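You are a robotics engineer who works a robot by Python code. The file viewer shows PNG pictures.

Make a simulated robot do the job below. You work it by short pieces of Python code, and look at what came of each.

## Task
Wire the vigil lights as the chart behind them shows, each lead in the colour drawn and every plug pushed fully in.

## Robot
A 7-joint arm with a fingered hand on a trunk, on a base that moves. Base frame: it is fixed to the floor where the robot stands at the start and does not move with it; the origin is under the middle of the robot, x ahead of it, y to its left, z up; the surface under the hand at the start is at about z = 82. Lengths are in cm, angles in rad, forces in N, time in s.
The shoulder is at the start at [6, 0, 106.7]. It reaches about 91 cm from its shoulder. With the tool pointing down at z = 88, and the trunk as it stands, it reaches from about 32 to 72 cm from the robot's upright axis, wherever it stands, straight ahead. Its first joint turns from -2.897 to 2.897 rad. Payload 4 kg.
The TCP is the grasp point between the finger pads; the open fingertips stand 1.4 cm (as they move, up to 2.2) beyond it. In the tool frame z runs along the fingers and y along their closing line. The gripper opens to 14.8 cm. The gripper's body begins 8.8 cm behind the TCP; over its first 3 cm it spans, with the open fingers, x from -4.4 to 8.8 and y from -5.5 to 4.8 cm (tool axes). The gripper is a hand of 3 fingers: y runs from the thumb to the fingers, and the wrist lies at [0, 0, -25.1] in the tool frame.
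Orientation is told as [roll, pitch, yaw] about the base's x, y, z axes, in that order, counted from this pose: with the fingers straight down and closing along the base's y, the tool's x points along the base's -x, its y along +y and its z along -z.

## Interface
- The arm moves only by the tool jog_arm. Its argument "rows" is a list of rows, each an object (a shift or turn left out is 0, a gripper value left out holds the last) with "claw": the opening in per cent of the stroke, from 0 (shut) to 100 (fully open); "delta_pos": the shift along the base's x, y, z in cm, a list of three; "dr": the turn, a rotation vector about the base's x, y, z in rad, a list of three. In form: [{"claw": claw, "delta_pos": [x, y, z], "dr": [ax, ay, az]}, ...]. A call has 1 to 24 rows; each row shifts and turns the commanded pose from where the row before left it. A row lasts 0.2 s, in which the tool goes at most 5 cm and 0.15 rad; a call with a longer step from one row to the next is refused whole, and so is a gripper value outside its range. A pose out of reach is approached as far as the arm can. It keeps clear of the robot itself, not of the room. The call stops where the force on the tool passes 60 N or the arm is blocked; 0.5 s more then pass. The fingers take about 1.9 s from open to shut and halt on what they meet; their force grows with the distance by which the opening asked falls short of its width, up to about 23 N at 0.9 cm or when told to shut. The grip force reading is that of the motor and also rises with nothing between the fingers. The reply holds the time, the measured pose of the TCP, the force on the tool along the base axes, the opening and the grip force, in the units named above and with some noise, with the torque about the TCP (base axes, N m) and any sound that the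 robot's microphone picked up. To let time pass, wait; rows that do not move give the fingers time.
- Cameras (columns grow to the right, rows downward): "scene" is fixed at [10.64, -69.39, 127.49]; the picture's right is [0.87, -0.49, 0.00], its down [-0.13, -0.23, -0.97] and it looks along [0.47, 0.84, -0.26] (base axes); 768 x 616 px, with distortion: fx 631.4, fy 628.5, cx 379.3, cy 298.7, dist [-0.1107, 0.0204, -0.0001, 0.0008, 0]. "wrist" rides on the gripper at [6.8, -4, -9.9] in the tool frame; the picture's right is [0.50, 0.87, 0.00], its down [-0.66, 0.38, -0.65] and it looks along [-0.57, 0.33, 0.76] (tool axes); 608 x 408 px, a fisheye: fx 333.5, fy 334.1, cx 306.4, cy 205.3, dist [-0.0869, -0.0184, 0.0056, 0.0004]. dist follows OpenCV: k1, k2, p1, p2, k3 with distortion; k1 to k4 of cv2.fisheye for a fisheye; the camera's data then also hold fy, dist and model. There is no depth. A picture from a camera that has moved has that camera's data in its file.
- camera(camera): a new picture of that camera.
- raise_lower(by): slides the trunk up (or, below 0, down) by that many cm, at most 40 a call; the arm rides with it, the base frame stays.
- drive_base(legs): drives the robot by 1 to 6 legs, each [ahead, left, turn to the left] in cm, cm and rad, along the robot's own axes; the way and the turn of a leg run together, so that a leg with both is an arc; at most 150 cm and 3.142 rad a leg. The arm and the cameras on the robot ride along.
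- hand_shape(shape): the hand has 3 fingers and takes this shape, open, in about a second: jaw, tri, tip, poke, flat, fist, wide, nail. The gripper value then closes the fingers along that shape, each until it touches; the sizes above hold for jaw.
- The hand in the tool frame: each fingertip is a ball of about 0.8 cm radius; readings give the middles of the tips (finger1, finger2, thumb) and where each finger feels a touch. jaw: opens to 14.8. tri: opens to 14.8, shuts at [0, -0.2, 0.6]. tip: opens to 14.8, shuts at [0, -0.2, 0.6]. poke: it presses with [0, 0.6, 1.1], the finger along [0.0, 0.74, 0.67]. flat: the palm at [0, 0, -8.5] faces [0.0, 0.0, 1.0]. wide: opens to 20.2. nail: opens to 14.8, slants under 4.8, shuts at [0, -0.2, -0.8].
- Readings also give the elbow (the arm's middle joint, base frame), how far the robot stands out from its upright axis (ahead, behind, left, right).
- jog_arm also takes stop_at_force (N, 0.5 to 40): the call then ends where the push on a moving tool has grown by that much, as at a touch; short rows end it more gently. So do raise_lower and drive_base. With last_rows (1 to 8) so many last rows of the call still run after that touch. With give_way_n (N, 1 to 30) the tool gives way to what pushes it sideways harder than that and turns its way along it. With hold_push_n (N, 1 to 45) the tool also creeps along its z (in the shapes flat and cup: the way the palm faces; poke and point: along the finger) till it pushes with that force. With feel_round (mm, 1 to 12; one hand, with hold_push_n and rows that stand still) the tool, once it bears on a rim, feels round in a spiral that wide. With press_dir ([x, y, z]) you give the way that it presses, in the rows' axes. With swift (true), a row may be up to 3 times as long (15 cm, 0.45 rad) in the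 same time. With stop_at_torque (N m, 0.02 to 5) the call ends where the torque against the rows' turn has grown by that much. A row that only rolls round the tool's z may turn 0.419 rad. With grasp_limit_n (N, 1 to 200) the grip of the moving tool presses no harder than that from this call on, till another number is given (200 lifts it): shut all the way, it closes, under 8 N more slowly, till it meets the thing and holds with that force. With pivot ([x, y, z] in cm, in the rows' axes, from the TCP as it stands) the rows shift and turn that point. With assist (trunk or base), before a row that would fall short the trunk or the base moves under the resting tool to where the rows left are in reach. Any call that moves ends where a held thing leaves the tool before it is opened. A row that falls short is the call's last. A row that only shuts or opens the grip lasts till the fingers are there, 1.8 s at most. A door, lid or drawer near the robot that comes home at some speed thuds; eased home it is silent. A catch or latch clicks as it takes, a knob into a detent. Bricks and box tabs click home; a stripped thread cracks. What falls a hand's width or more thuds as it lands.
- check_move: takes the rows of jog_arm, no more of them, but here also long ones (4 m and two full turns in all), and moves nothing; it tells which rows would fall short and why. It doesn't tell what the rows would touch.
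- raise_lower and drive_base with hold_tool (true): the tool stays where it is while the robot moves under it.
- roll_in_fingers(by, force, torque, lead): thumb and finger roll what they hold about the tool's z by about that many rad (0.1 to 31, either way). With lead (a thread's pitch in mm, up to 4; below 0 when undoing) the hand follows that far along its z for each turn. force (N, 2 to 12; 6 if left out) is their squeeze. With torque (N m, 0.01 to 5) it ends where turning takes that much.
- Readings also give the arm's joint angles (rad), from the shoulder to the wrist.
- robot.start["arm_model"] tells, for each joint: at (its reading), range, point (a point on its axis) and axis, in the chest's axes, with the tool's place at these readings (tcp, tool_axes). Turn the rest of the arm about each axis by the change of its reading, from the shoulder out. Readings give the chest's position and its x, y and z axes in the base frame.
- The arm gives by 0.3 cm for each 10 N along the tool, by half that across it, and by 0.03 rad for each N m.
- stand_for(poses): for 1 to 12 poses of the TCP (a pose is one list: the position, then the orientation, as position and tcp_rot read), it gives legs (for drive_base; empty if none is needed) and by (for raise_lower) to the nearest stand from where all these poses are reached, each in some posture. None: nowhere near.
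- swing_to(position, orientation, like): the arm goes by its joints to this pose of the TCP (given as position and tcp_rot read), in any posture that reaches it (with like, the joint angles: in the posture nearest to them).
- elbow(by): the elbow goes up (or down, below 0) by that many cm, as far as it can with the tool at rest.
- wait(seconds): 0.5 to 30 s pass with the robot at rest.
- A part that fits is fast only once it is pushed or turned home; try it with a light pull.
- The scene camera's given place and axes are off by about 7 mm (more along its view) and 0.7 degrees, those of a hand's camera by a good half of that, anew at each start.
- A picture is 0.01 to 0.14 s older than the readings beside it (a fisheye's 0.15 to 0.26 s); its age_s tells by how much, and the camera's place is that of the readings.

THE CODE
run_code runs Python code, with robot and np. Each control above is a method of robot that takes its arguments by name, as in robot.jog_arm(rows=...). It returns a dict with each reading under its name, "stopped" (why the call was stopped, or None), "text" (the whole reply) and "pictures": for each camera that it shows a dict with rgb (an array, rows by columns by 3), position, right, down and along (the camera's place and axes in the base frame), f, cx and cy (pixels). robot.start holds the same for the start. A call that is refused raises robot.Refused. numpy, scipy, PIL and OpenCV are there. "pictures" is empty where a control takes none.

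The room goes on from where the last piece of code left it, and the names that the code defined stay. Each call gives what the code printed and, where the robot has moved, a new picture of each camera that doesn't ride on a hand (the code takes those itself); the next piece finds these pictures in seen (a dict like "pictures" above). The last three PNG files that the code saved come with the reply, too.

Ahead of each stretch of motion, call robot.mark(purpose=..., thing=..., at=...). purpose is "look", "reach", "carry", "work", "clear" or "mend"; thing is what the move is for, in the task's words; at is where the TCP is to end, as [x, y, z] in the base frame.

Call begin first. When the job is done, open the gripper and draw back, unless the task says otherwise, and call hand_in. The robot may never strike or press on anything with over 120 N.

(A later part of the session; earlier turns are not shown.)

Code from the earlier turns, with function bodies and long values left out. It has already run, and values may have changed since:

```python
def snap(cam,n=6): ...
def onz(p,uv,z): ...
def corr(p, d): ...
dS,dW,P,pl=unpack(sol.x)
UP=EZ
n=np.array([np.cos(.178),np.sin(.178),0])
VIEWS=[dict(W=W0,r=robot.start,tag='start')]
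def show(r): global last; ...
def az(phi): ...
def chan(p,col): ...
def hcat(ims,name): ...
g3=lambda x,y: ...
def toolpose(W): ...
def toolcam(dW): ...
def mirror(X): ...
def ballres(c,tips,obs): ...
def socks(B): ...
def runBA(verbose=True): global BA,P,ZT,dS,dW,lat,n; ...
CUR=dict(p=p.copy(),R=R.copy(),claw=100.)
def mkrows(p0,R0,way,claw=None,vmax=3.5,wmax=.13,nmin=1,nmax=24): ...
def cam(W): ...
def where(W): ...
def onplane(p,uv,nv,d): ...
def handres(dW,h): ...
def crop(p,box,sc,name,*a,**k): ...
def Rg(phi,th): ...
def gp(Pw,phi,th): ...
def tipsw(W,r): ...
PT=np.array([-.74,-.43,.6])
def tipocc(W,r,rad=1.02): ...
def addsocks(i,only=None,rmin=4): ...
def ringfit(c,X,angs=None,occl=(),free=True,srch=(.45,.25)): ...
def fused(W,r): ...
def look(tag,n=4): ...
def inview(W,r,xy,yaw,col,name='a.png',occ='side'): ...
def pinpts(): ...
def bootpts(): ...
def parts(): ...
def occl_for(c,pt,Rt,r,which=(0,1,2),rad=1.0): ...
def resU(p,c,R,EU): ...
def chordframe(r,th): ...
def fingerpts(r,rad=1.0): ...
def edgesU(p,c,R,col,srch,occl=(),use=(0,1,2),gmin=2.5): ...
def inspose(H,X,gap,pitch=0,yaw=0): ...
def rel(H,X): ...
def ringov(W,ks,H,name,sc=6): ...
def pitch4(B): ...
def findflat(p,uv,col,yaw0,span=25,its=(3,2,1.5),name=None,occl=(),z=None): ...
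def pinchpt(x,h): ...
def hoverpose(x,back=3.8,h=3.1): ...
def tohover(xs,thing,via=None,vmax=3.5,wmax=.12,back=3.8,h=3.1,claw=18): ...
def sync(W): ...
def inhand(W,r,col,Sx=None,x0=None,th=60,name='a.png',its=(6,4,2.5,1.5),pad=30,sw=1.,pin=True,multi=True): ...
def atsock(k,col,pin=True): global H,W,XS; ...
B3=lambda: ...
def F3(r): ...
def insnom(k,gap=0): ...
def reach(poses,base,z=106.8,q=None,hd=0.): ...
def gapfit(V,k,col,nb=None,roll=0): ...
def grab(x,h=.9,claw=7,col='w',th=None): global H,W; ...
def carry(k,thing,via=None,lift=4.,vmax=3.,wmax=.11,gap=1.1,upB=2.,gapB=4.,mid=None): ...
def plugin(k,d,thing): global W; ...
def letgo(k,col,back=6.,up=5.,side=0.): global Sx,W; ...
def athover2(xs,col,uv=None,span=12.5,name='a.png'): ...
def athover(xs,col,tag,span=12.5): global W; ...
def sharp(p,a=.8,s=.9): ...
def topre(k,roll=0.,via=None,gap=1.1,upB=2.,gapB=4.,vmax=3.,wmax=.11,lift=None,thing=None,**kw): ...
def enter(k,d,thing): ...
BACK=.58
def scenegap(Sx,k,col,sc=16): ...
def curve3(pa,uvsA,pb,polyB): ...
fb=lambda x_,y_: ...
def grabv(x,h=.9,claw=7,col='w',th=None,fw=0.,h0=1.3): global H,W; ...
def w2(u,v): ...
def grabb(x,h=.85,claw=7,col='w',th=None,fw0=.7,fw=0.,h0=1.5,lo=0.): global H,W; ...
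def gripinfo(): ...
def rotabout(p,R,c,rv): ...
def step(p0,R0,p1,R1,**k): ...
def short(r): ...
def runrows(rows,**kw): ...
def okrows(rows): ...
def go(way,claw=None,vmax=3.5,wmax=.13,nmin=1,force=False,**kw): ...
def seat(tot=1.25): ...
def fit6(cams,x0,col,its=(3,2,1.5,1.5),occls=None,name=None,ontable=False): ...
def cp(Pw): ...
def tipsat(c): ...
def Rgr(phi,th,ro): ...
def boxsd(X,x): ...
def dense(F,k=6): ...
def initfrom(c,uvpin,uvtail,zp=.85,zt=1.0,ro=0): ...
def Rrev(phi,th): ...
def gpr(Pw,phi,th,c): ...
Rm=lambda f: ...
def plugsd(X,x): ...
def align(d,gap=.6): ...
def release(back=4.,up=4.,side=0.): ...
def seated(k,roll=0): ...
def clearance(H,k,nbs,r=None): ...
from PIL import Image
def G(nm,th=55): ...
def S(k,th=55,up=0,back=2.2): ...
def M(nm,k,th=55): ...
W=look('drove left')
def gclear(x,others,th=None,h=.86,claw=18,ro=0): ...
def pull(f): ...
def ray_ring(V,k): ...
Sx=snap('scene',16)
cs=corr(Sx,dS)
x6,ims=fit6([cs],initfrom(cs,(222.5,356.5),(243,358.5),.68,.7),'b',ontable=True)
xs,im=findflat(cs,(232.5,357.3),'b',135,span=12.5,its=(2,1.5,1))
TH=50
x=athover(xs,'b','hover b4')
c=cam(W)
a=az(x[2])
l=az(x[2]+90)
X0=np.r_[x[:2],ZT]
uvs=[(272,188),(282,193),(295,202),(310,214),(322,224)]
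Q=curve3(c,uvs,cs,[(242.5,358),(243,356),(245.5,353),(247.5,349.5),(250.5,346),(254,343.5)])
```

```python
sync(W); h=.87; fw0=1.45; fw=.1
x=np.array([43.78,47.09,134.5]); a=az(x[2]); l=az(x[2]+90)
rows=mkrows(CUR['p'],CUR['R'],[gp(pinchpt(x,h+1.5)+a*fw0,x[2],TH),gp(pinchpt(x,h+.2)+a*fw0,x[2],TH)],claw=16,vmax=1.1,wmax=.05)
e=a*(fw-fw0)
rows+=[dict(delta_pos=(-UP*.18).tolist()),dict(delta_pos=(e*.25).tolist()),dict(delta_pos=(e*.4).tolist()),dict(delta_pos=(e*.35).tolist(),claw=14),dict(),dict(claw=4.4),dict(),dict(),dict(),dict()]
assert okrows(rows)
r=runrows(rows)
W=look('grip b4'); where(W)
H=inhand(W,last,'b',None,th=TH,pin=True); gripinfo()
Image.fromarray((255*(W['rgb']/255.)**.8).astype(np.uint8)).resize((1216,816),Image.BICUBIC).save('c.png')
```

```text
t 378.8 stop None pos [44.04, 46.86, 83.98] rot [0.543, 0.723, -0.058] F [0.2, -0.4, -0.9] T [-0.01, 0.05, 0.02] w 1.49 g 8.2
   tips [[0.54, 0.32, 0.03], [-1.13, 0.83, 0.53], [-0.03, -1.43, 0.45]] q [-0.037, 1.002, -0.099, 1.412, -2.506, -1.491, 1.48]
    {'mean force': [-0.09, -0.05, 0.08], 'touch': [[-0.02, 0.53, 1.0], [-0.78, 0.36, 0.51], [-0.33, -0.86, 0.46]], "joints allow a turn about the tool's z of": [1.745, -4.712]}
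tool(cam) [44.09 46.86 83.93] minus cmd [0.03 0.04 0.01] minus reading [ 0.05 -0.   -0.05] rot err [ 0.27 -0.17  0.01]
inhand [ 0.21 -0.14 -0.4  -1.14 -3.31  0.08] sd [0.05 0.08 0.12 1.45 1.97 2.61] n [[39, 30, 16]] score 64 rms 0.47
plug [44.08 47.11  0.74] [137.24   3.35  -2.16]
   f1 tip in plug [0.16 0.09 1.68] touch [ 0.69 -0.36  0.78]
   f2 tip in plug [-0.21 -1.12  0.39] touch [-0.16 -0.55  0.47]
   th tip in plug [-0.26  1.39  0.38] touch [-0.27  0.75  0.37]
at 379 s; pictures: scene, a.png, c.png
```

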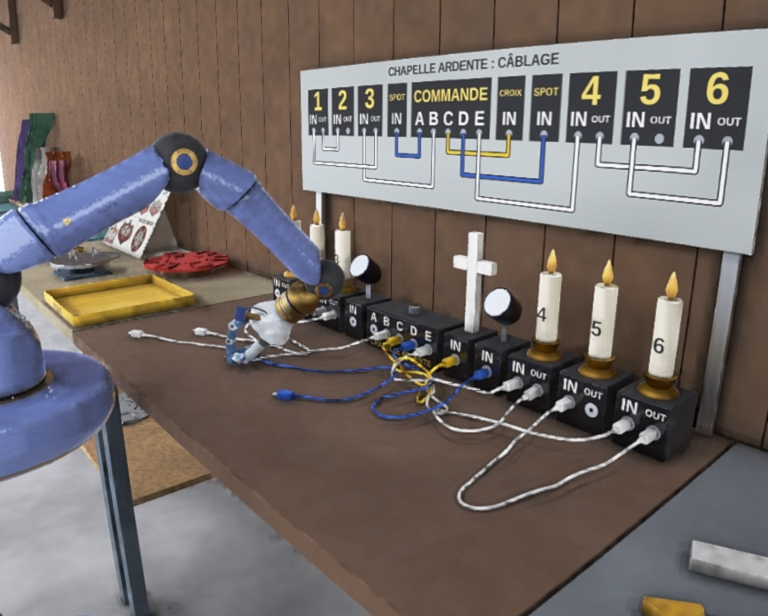

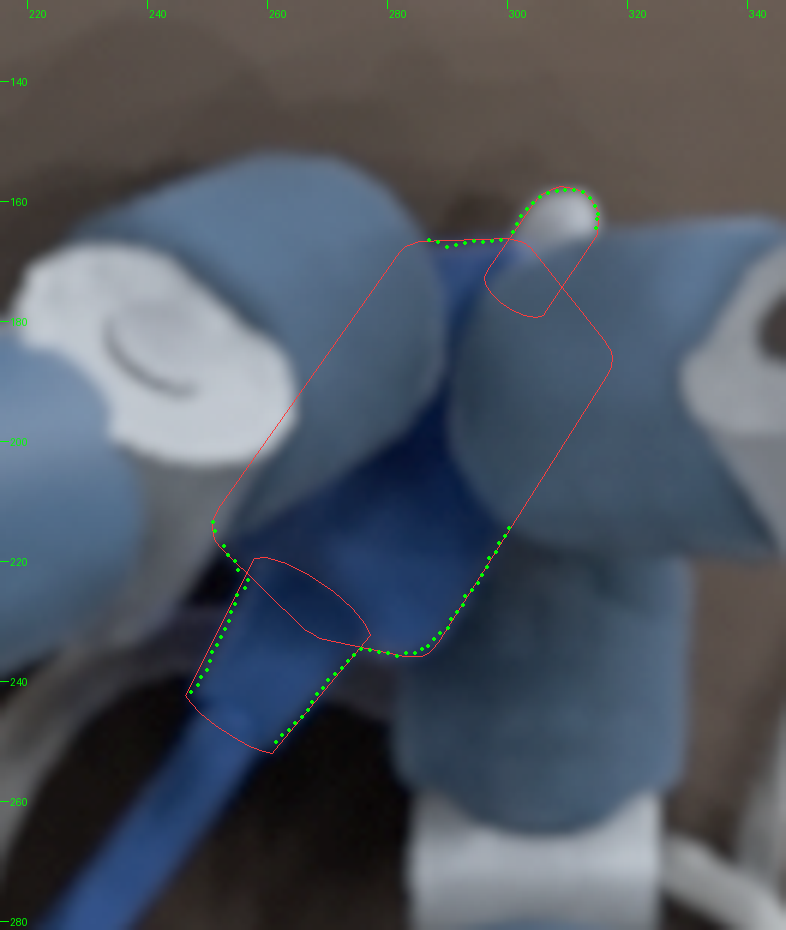

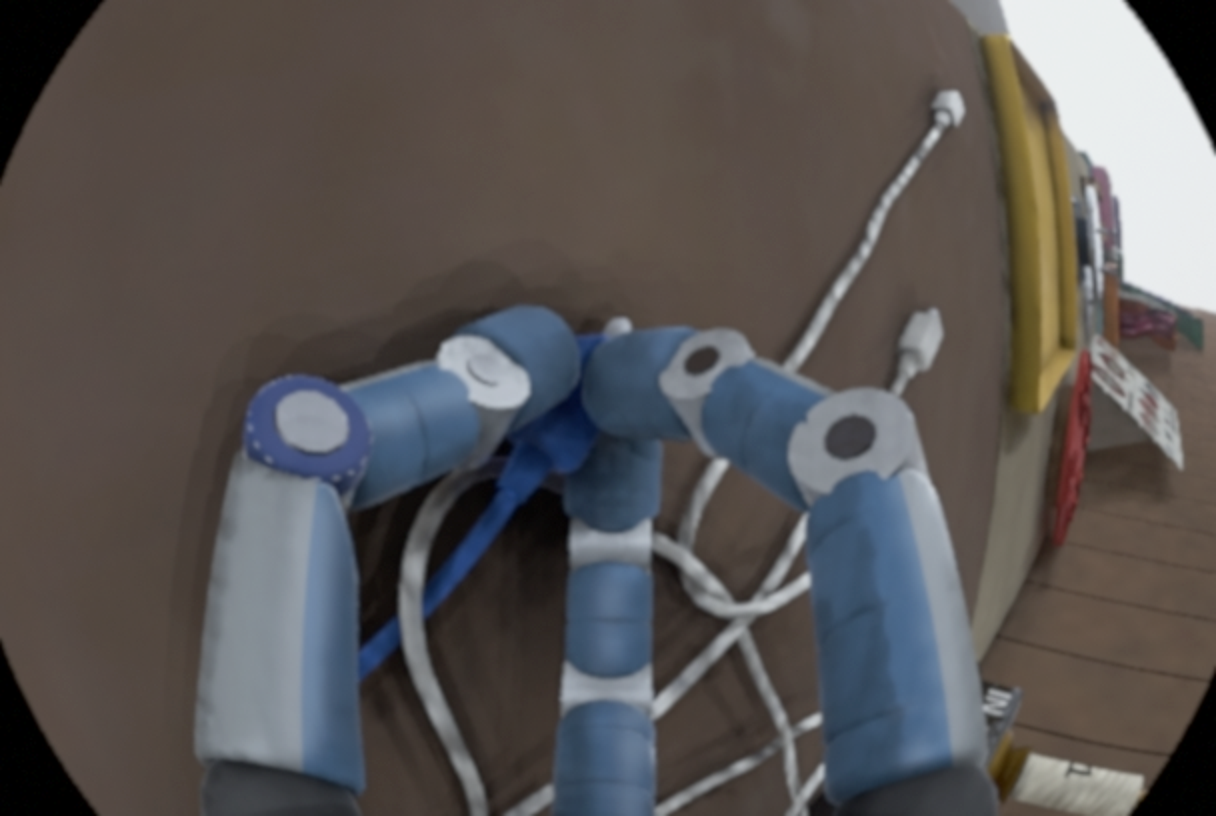

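```python
print(clearance(dict(H,roll=0),'SL',['3O']))
def faceclear(Hx,r_,rad=.9):
    p_,R_=inspose(dict(Hx,roll=0),P['SL'],-.95); Fp=fingerpts(r_,rad); out=[]
    for i in range(3):
        X=np.concatenate([dense(F,10) for F in Fp[3*i:3*i+3]])@R_.T+p_; j=((X-P['SL'])@n).argmax(); out.append(np.round((X[j]-P['SL'])@B3(),2).tolist())
    return out
print(faceclear(H,last))
Sx=snap('scene',12); crop(sharp(Sx,1.0,.9),(205,300,285,375),16,'b.png',10)
for v in VIEWS:
    if v['tag'].startswith('in '): 
        k=v['tag'].split()[1]; pt,Rt=toolpose(v['W']); T=np.array(v['r']['fingertips'])@Rt.T+pt
        Fp=fingerpts(v['r'],.9); X=np.concatenate([dense(F,8) for F in Fp])@Rt.T+pt
        print(v['tag'],np.round((T-P[k])@n,2),'model face %.2f'%((X-P[k])@n).max())
```

```text
[[np.float64(2.5), 'face -0.06'], [np.float64(2.35), 'face -1.00']]
[[0.06, -0.05, 3.94], [-0.69, -1.44, 0.37], [-0.73, 1.63, 0.39]]
in 6O [-2.69 -2.55 -2.46] model face -1.32
in 6O b [-1.84 -1.82 -1.71] model face -0.62
in 5I [-2.24 -2.32 -2.23] model face -1.14
in 4O [-2.29 -2.26 -2.31] model face -1.21
in 6I [-2.39 -2.32 -2.41] model face -0.90
in C [-2.24 -2.18 -2.14] model face -0.91
in D [-1.78 -1.85 -1.97] model face -0.71
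in E [-1.62 -1.73 -1.87] model face -0.29
in 4I [-3.02 -2.83 -3.16] model face -1.88
in 4I [-2.42 -1.96 -2.27] model face -0.99
in SR [-1.9  -2.08 -2.1 ] model face -0.84
in B [-2.06 -2.18 -2.06] model face -0.71
in 3I [-2.04 -2.04 -2.  ] model face -0.95
in 2I [-1.94 -2.03 -2.03] model face -0.69
in 3O [-2.15 -2.23 -2.18] model face -0.98
at 379 s; pictures: b.png
```

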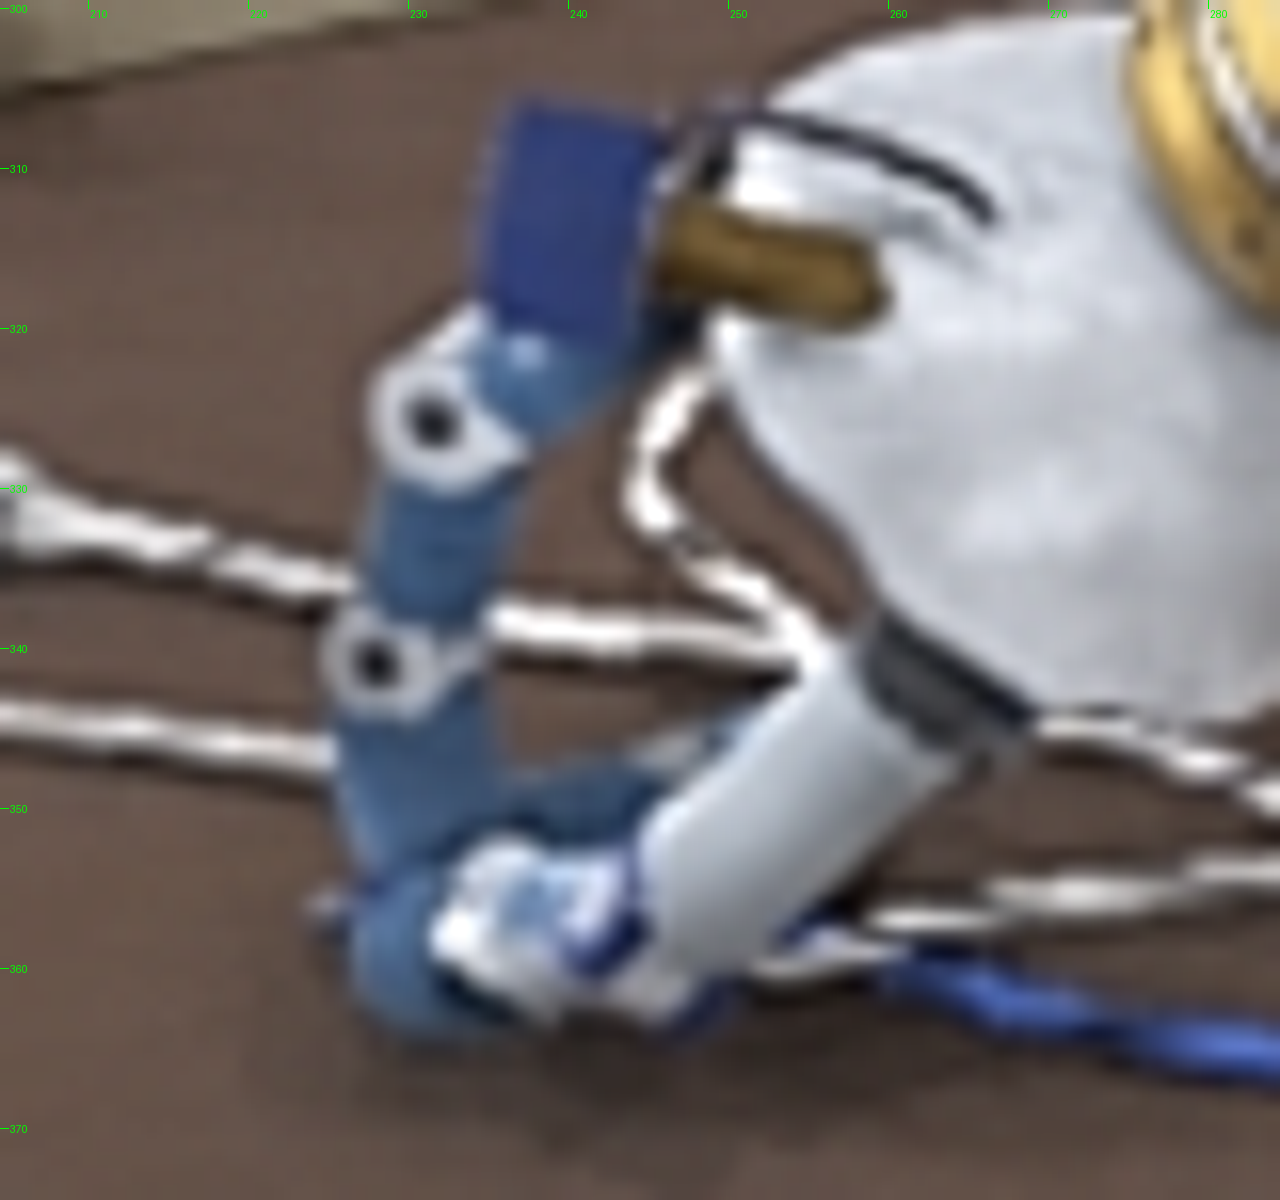

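```python
sync(W)
x=np.array([44.08,47.11,137.]); a=az(x[2]); l=az(x[2]+90)
p1,R1=gp(pinchpt(x,.84)+a*(-.15),x[2],TH+2)
print(p1-CUR['p'],(p1-CUR['p'])@np.c_[a,l,UP])
s_=step(CUR['p'],CUR['R'],p1,R1)
half=dict(delta_pos=(np.array(s_['delta_pos'])/2).tolist(),dr=(np.array(s_['dr'])/2).tolist())
rows=[dict(claw=13.5),dict(),half,half,dict(),dict(claw=4.4),dict(),dict(),dict(),dict()]
TH=TH+2
r=runrows(rows)
W=look('grip b4 b'); where(W)
H=inhand(W,last,'b',None,th=TH,pin=True); gripinfo(); print(faceclear(H,last))
```

```text
[ 0.49 -0.21 -0.06] [-0.5  -0.18 -0.06]
t 381.5 stop None pos [44.51, 46.68, 83.97] rot [0.563, 0.749, -0.006] F [0.1, -0.7, 1.1] T [-0.01, 0.05, -0.03] w 1.01 g 8.3
   tips [[0.56, 0.31, 0.34], [-1.11, 0.88, 0.5], [-0.04, -1.3, 0.63]] q [-0.033, 1.052, -0.096, 1.326, -2.527, -1.56, 1.487]
    {'mean force': [-0.3, -0.16, 1.26], 'touch': [[0.06, 0.51, 1.08], [-0.82, 0.43, 0.58], [-0.26, -0.81, 0.59]], "joints allow a turn about the tool's z of": [1.745, -4.712]}
tool(cam) [44.55 46.59 83.93] minus cmd [-0.03 -0.06  0.06] minus reading [ 0.04 -0.09 -0.04] rot err [-0.28  0.01 -0.13]
inhand [ 0.68 -0.01 -0.37  0.29 -2.03  0.58] sd [0.05 0.05 0.08 1.02 1.58 2.75] n [[32, 21, 14]] score 48 rms 0.34
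plug [44.1  47.22  0.75] [136.95   2.23  -4.14]
   f1 tip in plug [-0.15  0.05  1.49] touch [ 0.26 -0.32  0.75]
   f2 tip in plug [-0.7  -1.2   0.35] touch [-0.62 -0.66  0.37]
   th tip in plug [-0.69  1.24  0.33] touch [-0.69  0.7   0.36]
[[-0.47, 0.04, 1.63], [-1.16, -1.47, 0.34], [-1.18, 1.53, 0.37]]
at 382 s; pictures: scene, a.png
```

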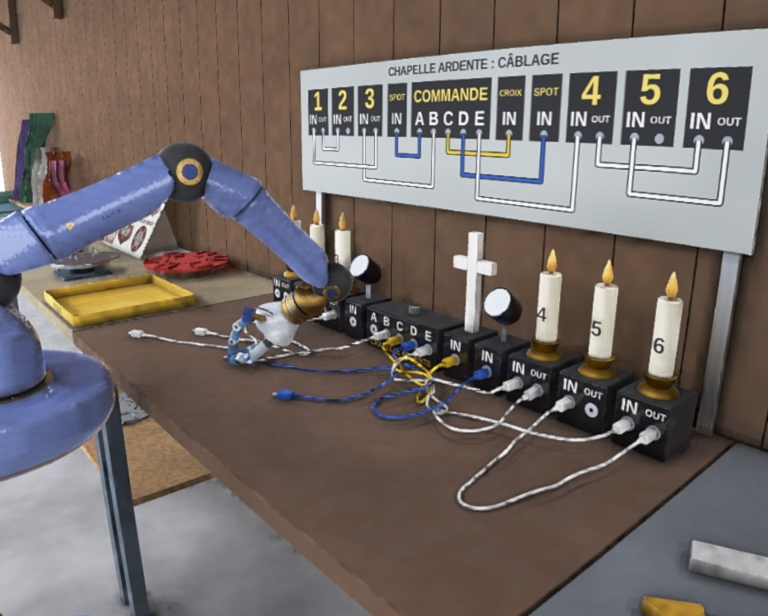

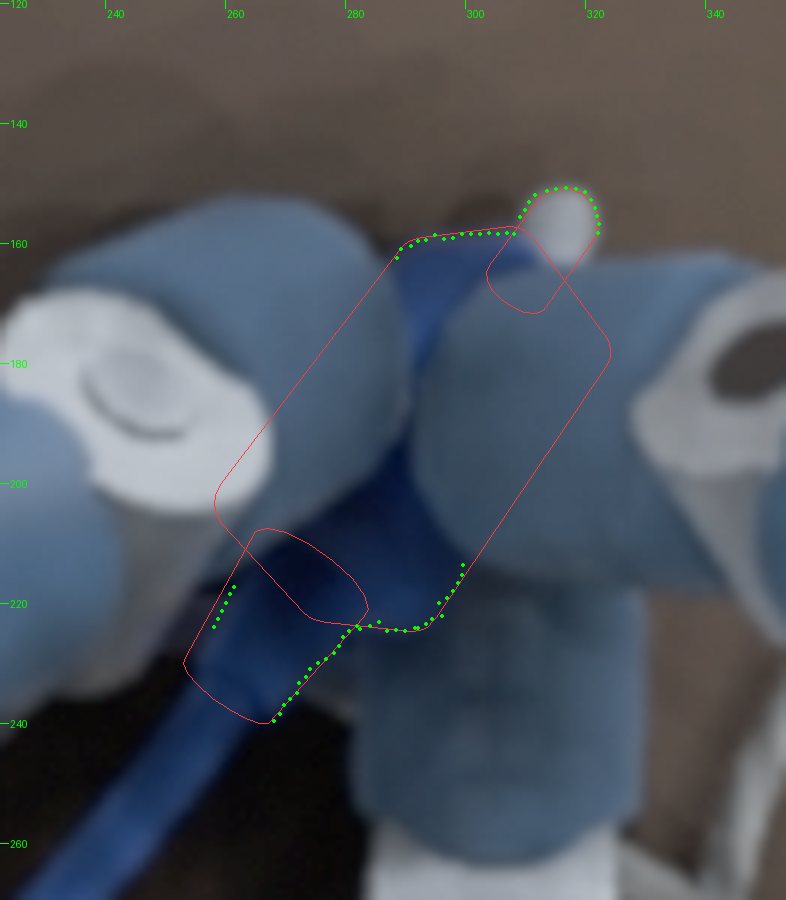

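```python
r=topre('SL',roll=3,lift=2.6,thing='blue lead, plug to the left spot',via=[gp([50,47,88],100,TH),gp([58.5,46,89.5],42,TH)],upB=2.0,gapB=3.6,vmax=2.4,wmax=.115)
d=atsock('SL','b'); gripinfo()
Sx=snap('scene',8); crop(sharp(Sx),(100,270,460,430),5,'b.png',20)
```

```text
t 386.7 stop None pos [66.7, 47.16, 87.14] rot [0.539, 0.815, -2.221] F [-0.4, -0.9, -0.1] T [0.04, 0.03, 0.01] w 0.93 g 5.6
   tips [[0.46, 0.2, 0.29], [-1.03, 0.95, 0.56], [-0.04, -1.3, 0.63]] q [-0.342, 0.775, -0.206, 1.869, -0.262, -0.456, 1.45]
    {'touch': [[-0.11, -0.13, 0.62], [-0.8, 0.52, 0.62], [-0.24, -0.77, 0.59]], "joints allow a turn about the tool's z of": [4.189, -6.283]}
tool(cam) [66.75 47.22 87.15] minus cmd [-0.02 -0.08  0.03] minus reading [0.05 0.06 0.01] rot err [0.24 0.18 0.22]
inhand [ 0.69  0.   -0.41 -0.26 -4.14  1.  ] sd [0.05 0.04 0.07 1.3  2.11 2.7 ] n [[30, 16, 6]] score 41 rms 0.33
ring off [-0.08 -0.06] R 1.134 rms 0.011
tip rel (in,left,up) [-1.07  0.13 -0.02] yaw err 2.1 pitch -2.3 roll -1.7
plug [67.61 47.32  3.97] [12.82  2.33 -1.74]
   f1 tip in plug [-0.39  0.07  1.41] touch [-0.48  0.14  0.68]
   f2 tip in plug [-0.72 -1.23  0.38] touch [-0.66 -0.74  0.38]
   th tip in plug [-0.73  1.23  0.33] touch [-0.73  0.67  0.38]
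at 388 s; pictures: scene, a.png, b.png
```

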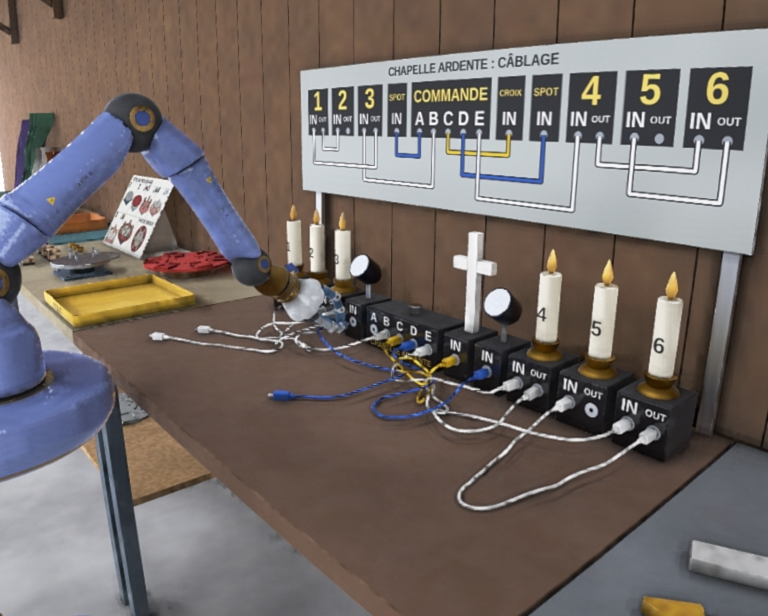

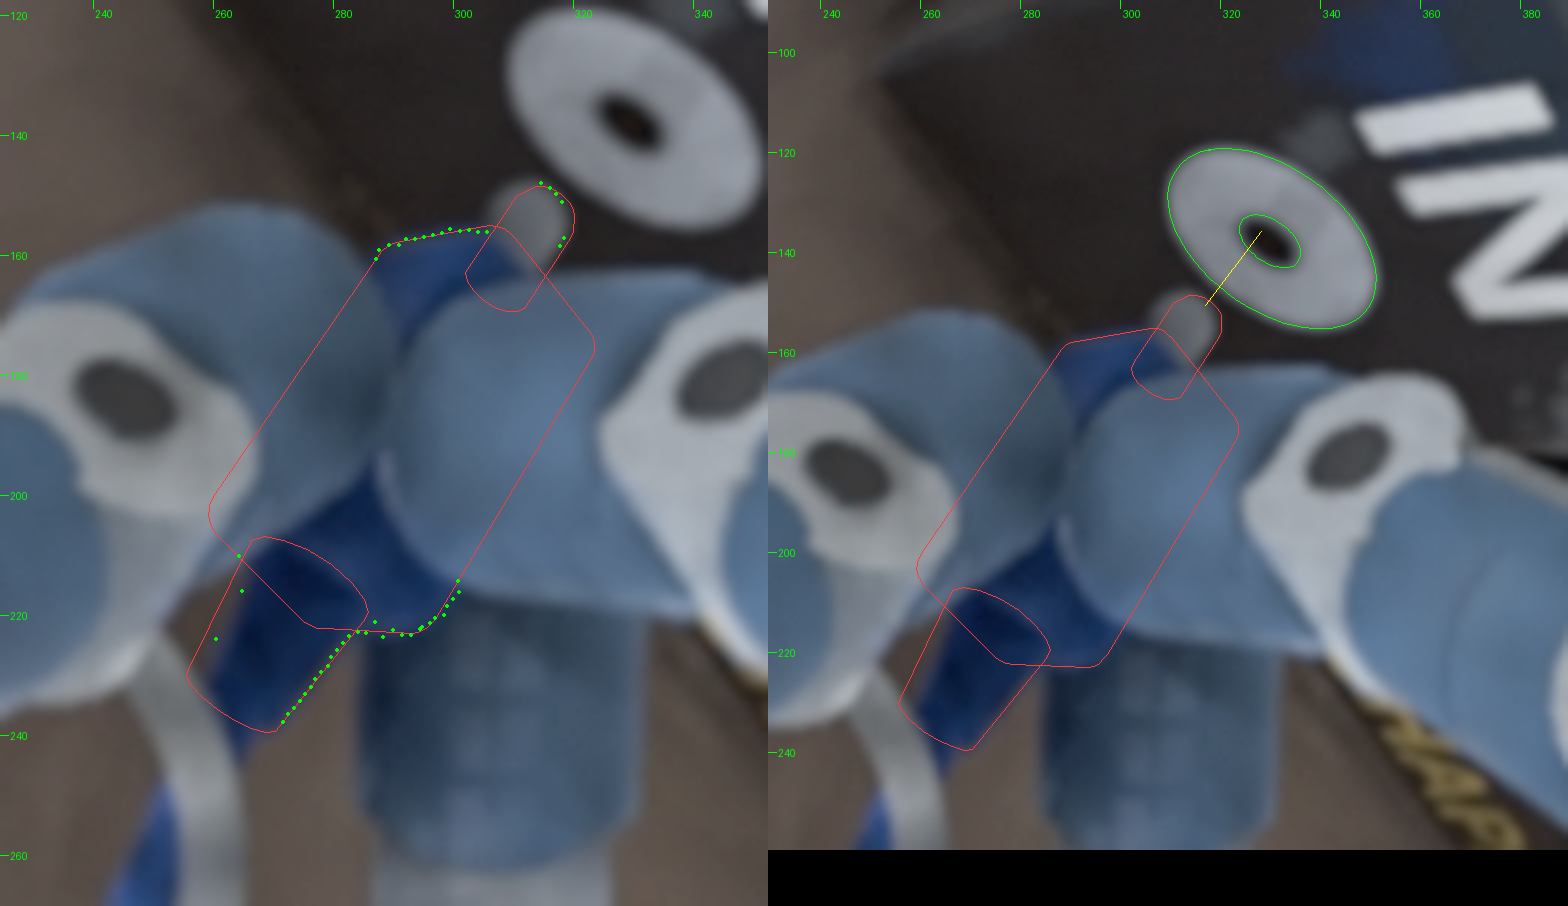

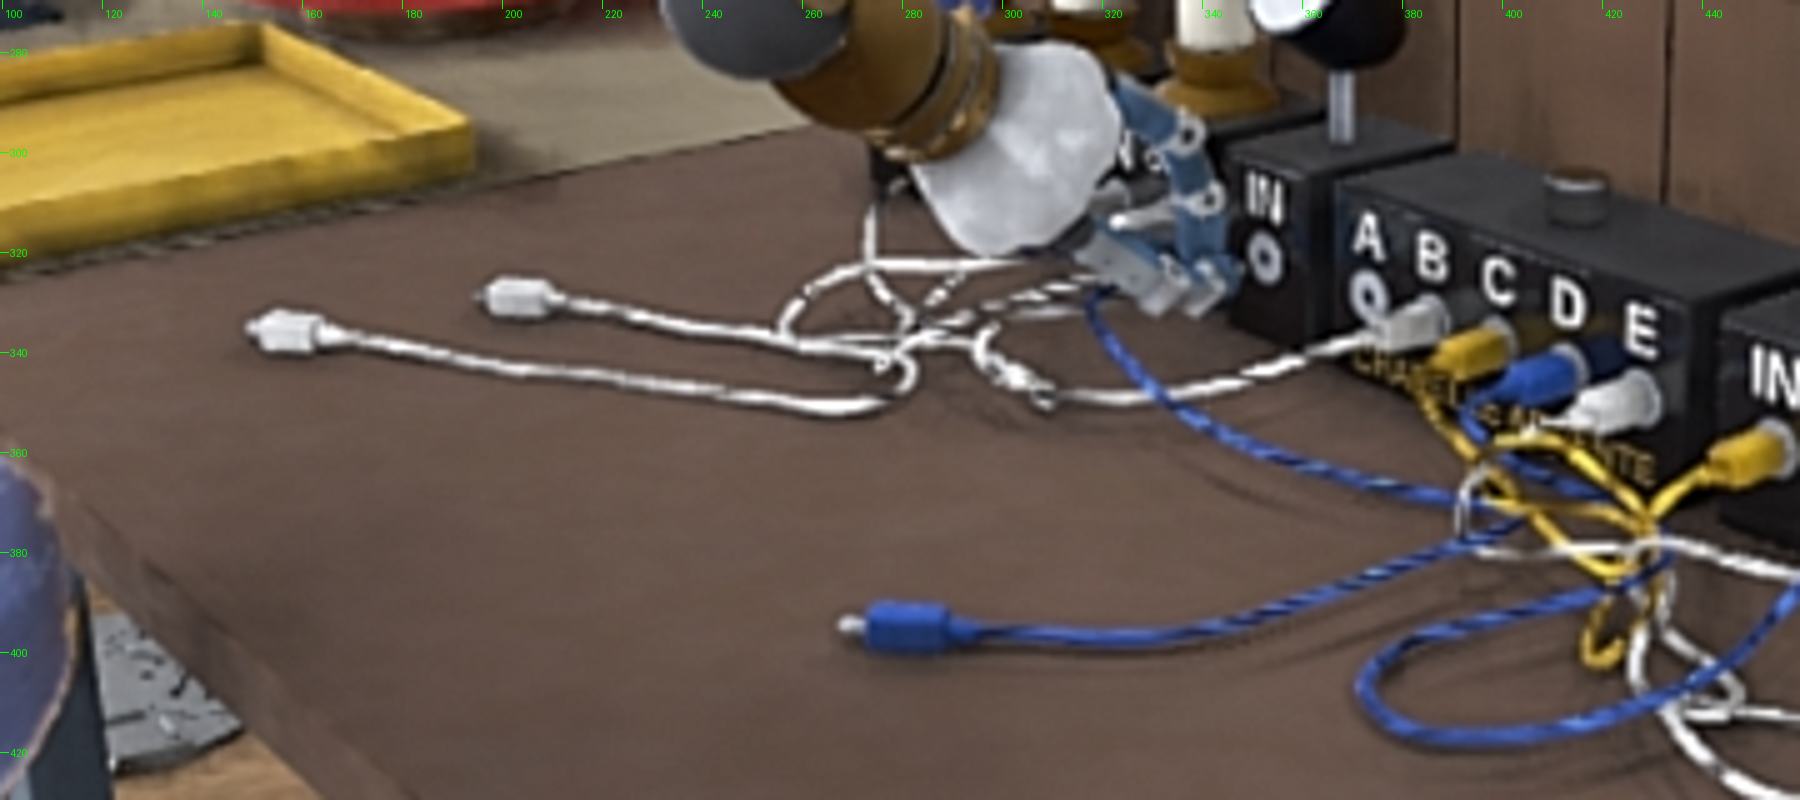

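```python
H2=inhand(W,last,'b',x0=H['x']+np.array([0,.03,0,4,-1,0]),name='a.png',pin=True,th=TH,its=(3,3,2.5,1.5))
d2=rel(H2,XS)
Image.fromarray((255*(W['rgb']/255.)**.8).astype(np.uint8)).resize((1216,816),Image.BICUBIC).save('c.png')
```

```text
inhand [ 0.67  0.01 -0.43  0.99 -8.67  0.54] sd [0.04 0.04 0.07 0.97 1.93 2.8 ] n [[27, 16, 6]] score 38 rms 0.34
tip rel (in,left,up) [-1.11  0.18 -0.23] yaw err 3.2 pitch -6.9 roll -2.3
at 388 s; pictures: a.png, c.png
```

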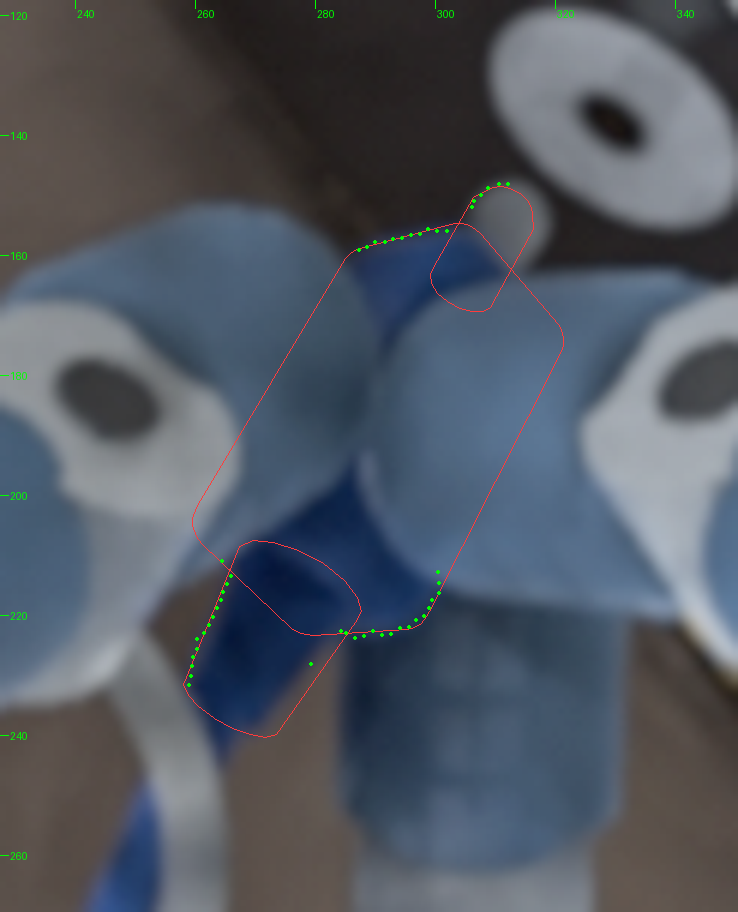

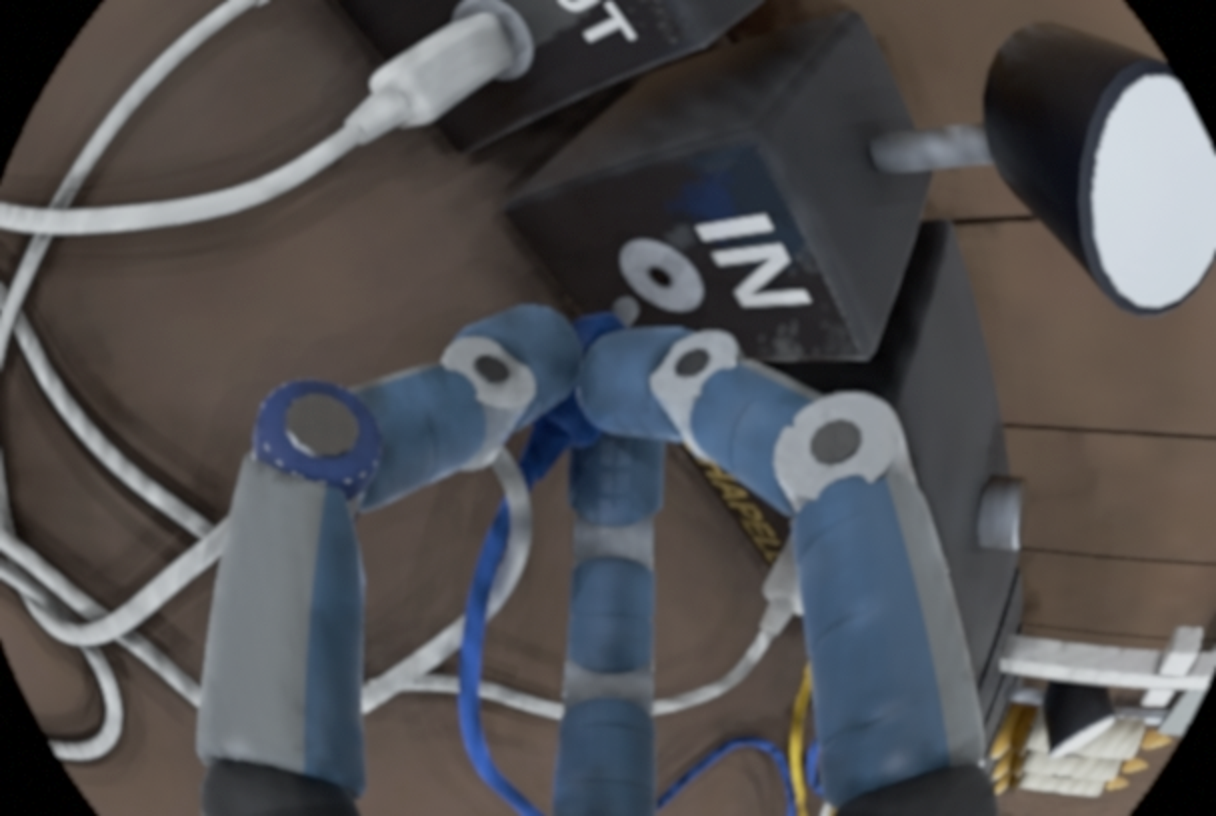

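```python
H['x']=(H['x']+H2['x'])/2
d=atsock('SL','b')
```

```text
tool(cam) [66.75 47.22 87.14] minus cmd [-0.02 -0.08  0.02] minus reading [ 0.05  0.06 -0.  ] rot err [0.23 0.16 0.25]
inhand [ 0.69  0.01 -0.45  0.77 -4.47 -0.35] sd [0.04 0.04 0.07 0.96 1.56 2.39] n [[28, 17, 15]] score 47 rms 0.35
ring off [-0.1  -0.05] R 1.133 rms 0.011
tip rel (in,left,up) [-1.07  0.19 -0.1 ] yaw err 3.2 pitch -2.7 roll -3.1
at 388 s; pictures: a.png
```

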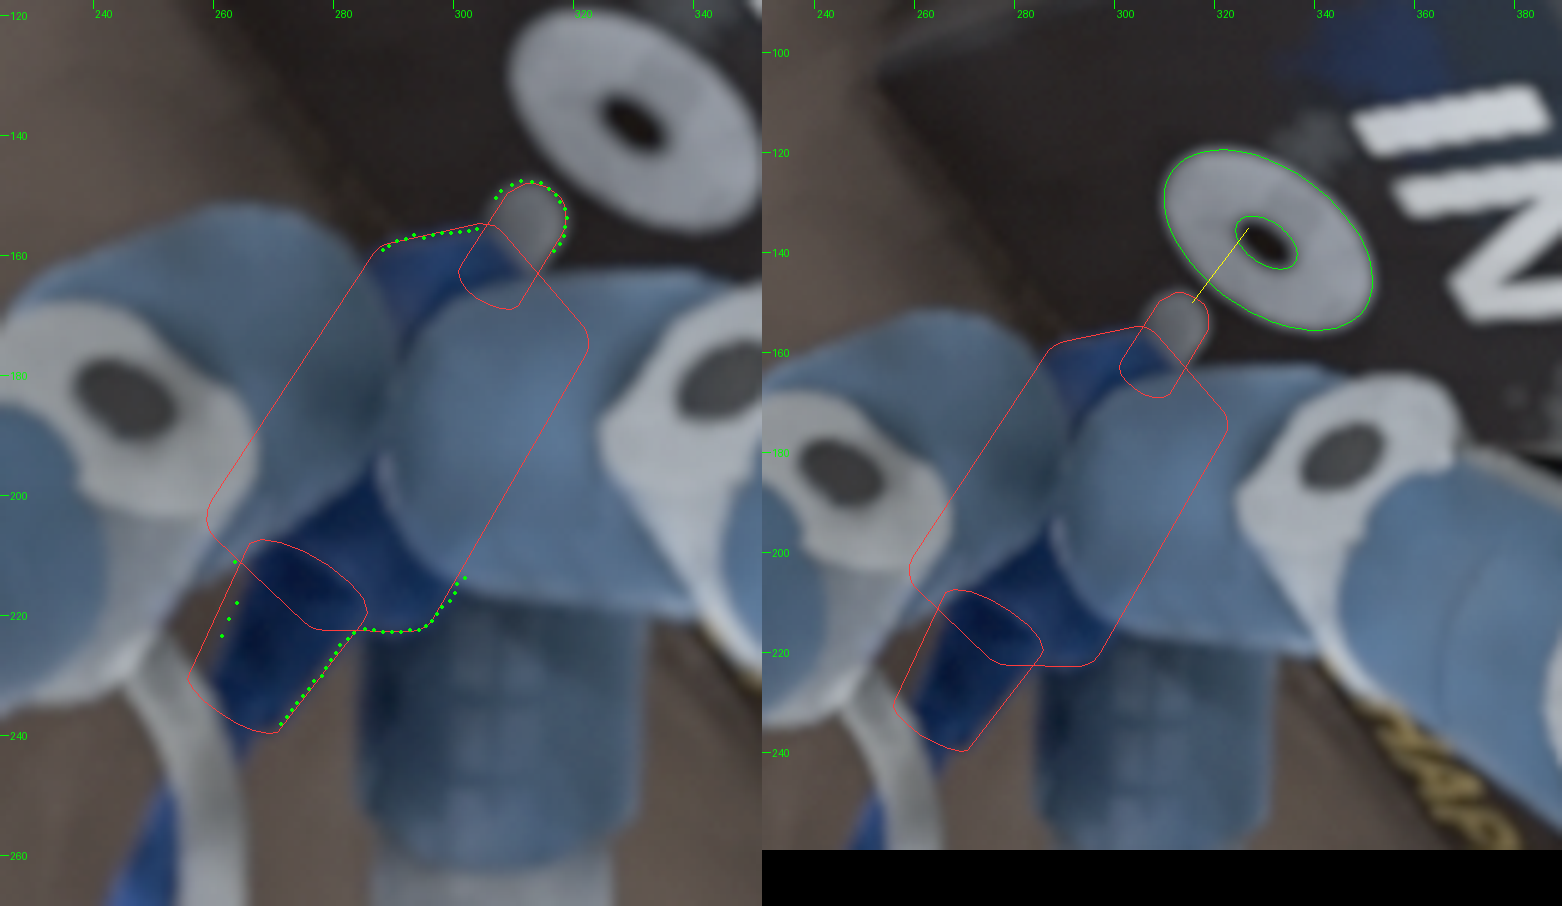

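```python
ok=plugin('SL',d,'blue lead, plug into the left spot')
if ok:
    letgo('SL','b',back=8,up=8,side=-1)
    cs=corr(Sx,dS); crop(sharp(Sx),(100,270,460,430),5,'c.png',20)
```

```text
t 389.8 stop None pos [68.0, 47.47, 87.13] rot [0.581, 0.835, -2.231] F [-1.8, -0.2, 0.0] T [0.01, 0.03, 0.0] w 0.72 g 2.5
   tips [[0.47, 0.33, 0.45], [-1.06, 0.91, 0.68], [-0.04, -1.3, 0.63]] q [-0.389, 0.808, -0.246, 1.838, -0.173, -0.475, 1.426]
    {'mean force': [-2.75, -0.25, 0.35], 'touch': [[0.04, -0.02, 0.85], [-0.82, 0.47, 0.52], [-0.2, -0.75, 0.56]], "joints allow a turn about the tool's z of": [4.189, -6.283]}
F [-2.75  0.26  0.35] travel [ 1.33  0.06 -0.01]
t 390.9 stop None pos [68.02, 47.48, 87.16] rot [0.58, 0.835, -2.226] F [-1.5, -0.2, 1.3] T [0.0, -0.01, 0.0] w 0.7 g 9.6
   tips [[0.47, 0.33, 0.45], [-0.87, 0.85, 0.54], [-0.02, -1.19, 0.56]] q [-0.389, 0.808, -0.246, 1.838, -0.171, -0.476, 1.426]
    {'mean force': [-1.62, -0.22, 1.0], 'touch': [[-0.04, 0.42, 1.08], [-0.74, 0.48, 0.57], [-0.17, -0.82, 0.65]], "joints allow a turn about the tool's z of": [4.189, -6.283]}
t 393.1 stop None pos [68.91, 47.61, 87.38] rot [0.58, 0.834, -2.228] F [-10.4, -1.1, 4.3] T [0.04, -0.01, -0.01] w 0.69 g 9.5
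   tips [[0.34, 0.14, 0.3], [-1.04, 0.88, 0.52], [-0.02, -1.19, 0.56]] q [-0.377, 0.824, -0.236, 1.794, -0.18, -0.445, 1.429]
    {'mean force': [-10.16, -0.91, 4.34], 'touch': [[-0.05, 0.22, 1.1], [-0.82, 0.52, 0.58], [-0.33, -0.79, 0.6]], "joints allow a turn about the tool's z of": [4.189, -6.283], 'heard': 'snap'}
F [-10.15   0.99   4.34] heard snap
t 394.6 stop None pos [68.7, 47.55, 87.23] rot [0.582, 0.837, -2.227] F [1.7, 1.4, 2.7] T [0.02, -0.08, 0.02] w 0.58 g 7.2
   tips [[0.46, 0.21, 0.4], [-1.0, 0.83, 0.61], [-0.02, -1.19, 0.56]] q [-0.38, 0.82, -0.239, 1.81, -0.171, -0.463, 1.424]
    {'mean force': [2.76, 1.07, 2.5], 'touch': [[0.0, 0.36, 1.05], [-0.75, 0.5, 0.64], [-0.2, -0.74, 0.54]], "joints allow a turn about the tool's z of": [4.189, -6.283]}
pull F [2.91 0.54 2.5 ]
OK [-2.28 -0.02  1.28]
t 397.1 stop None pos [60.96, 45.09, 95.26] rot [0.581, 0.838, -2.228] F [0.5, -0.6, -0.2] T [0.01, 0.0, 0.03] w 2.61 g 0.0
   tips [[1.87, 0.99, 0.58], [-1.82, 1.01, 0.61], [0.0, -2.11, 0.62]] q [-0.41, 0.482, -0.279, 2.133, -0.222, -0.449, 1.401]
    {"joints allow a turn about the tool's z of": [4.189, -6.283]}
tool(cam) [60.99 45.1  95.17] minus cmd [ 0.07 -0.01  0.06] minus reading [ 0.03  0.01 -0.09] rot err [-0.07  0.03  0.46]
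after SL SL gap 0.23 yaw 0.5 pitch -0.8 roll 1.0 ring off [-0.05  0.07] 40
at 397 s; pictures: scene, b.png, a.png, c.png
```

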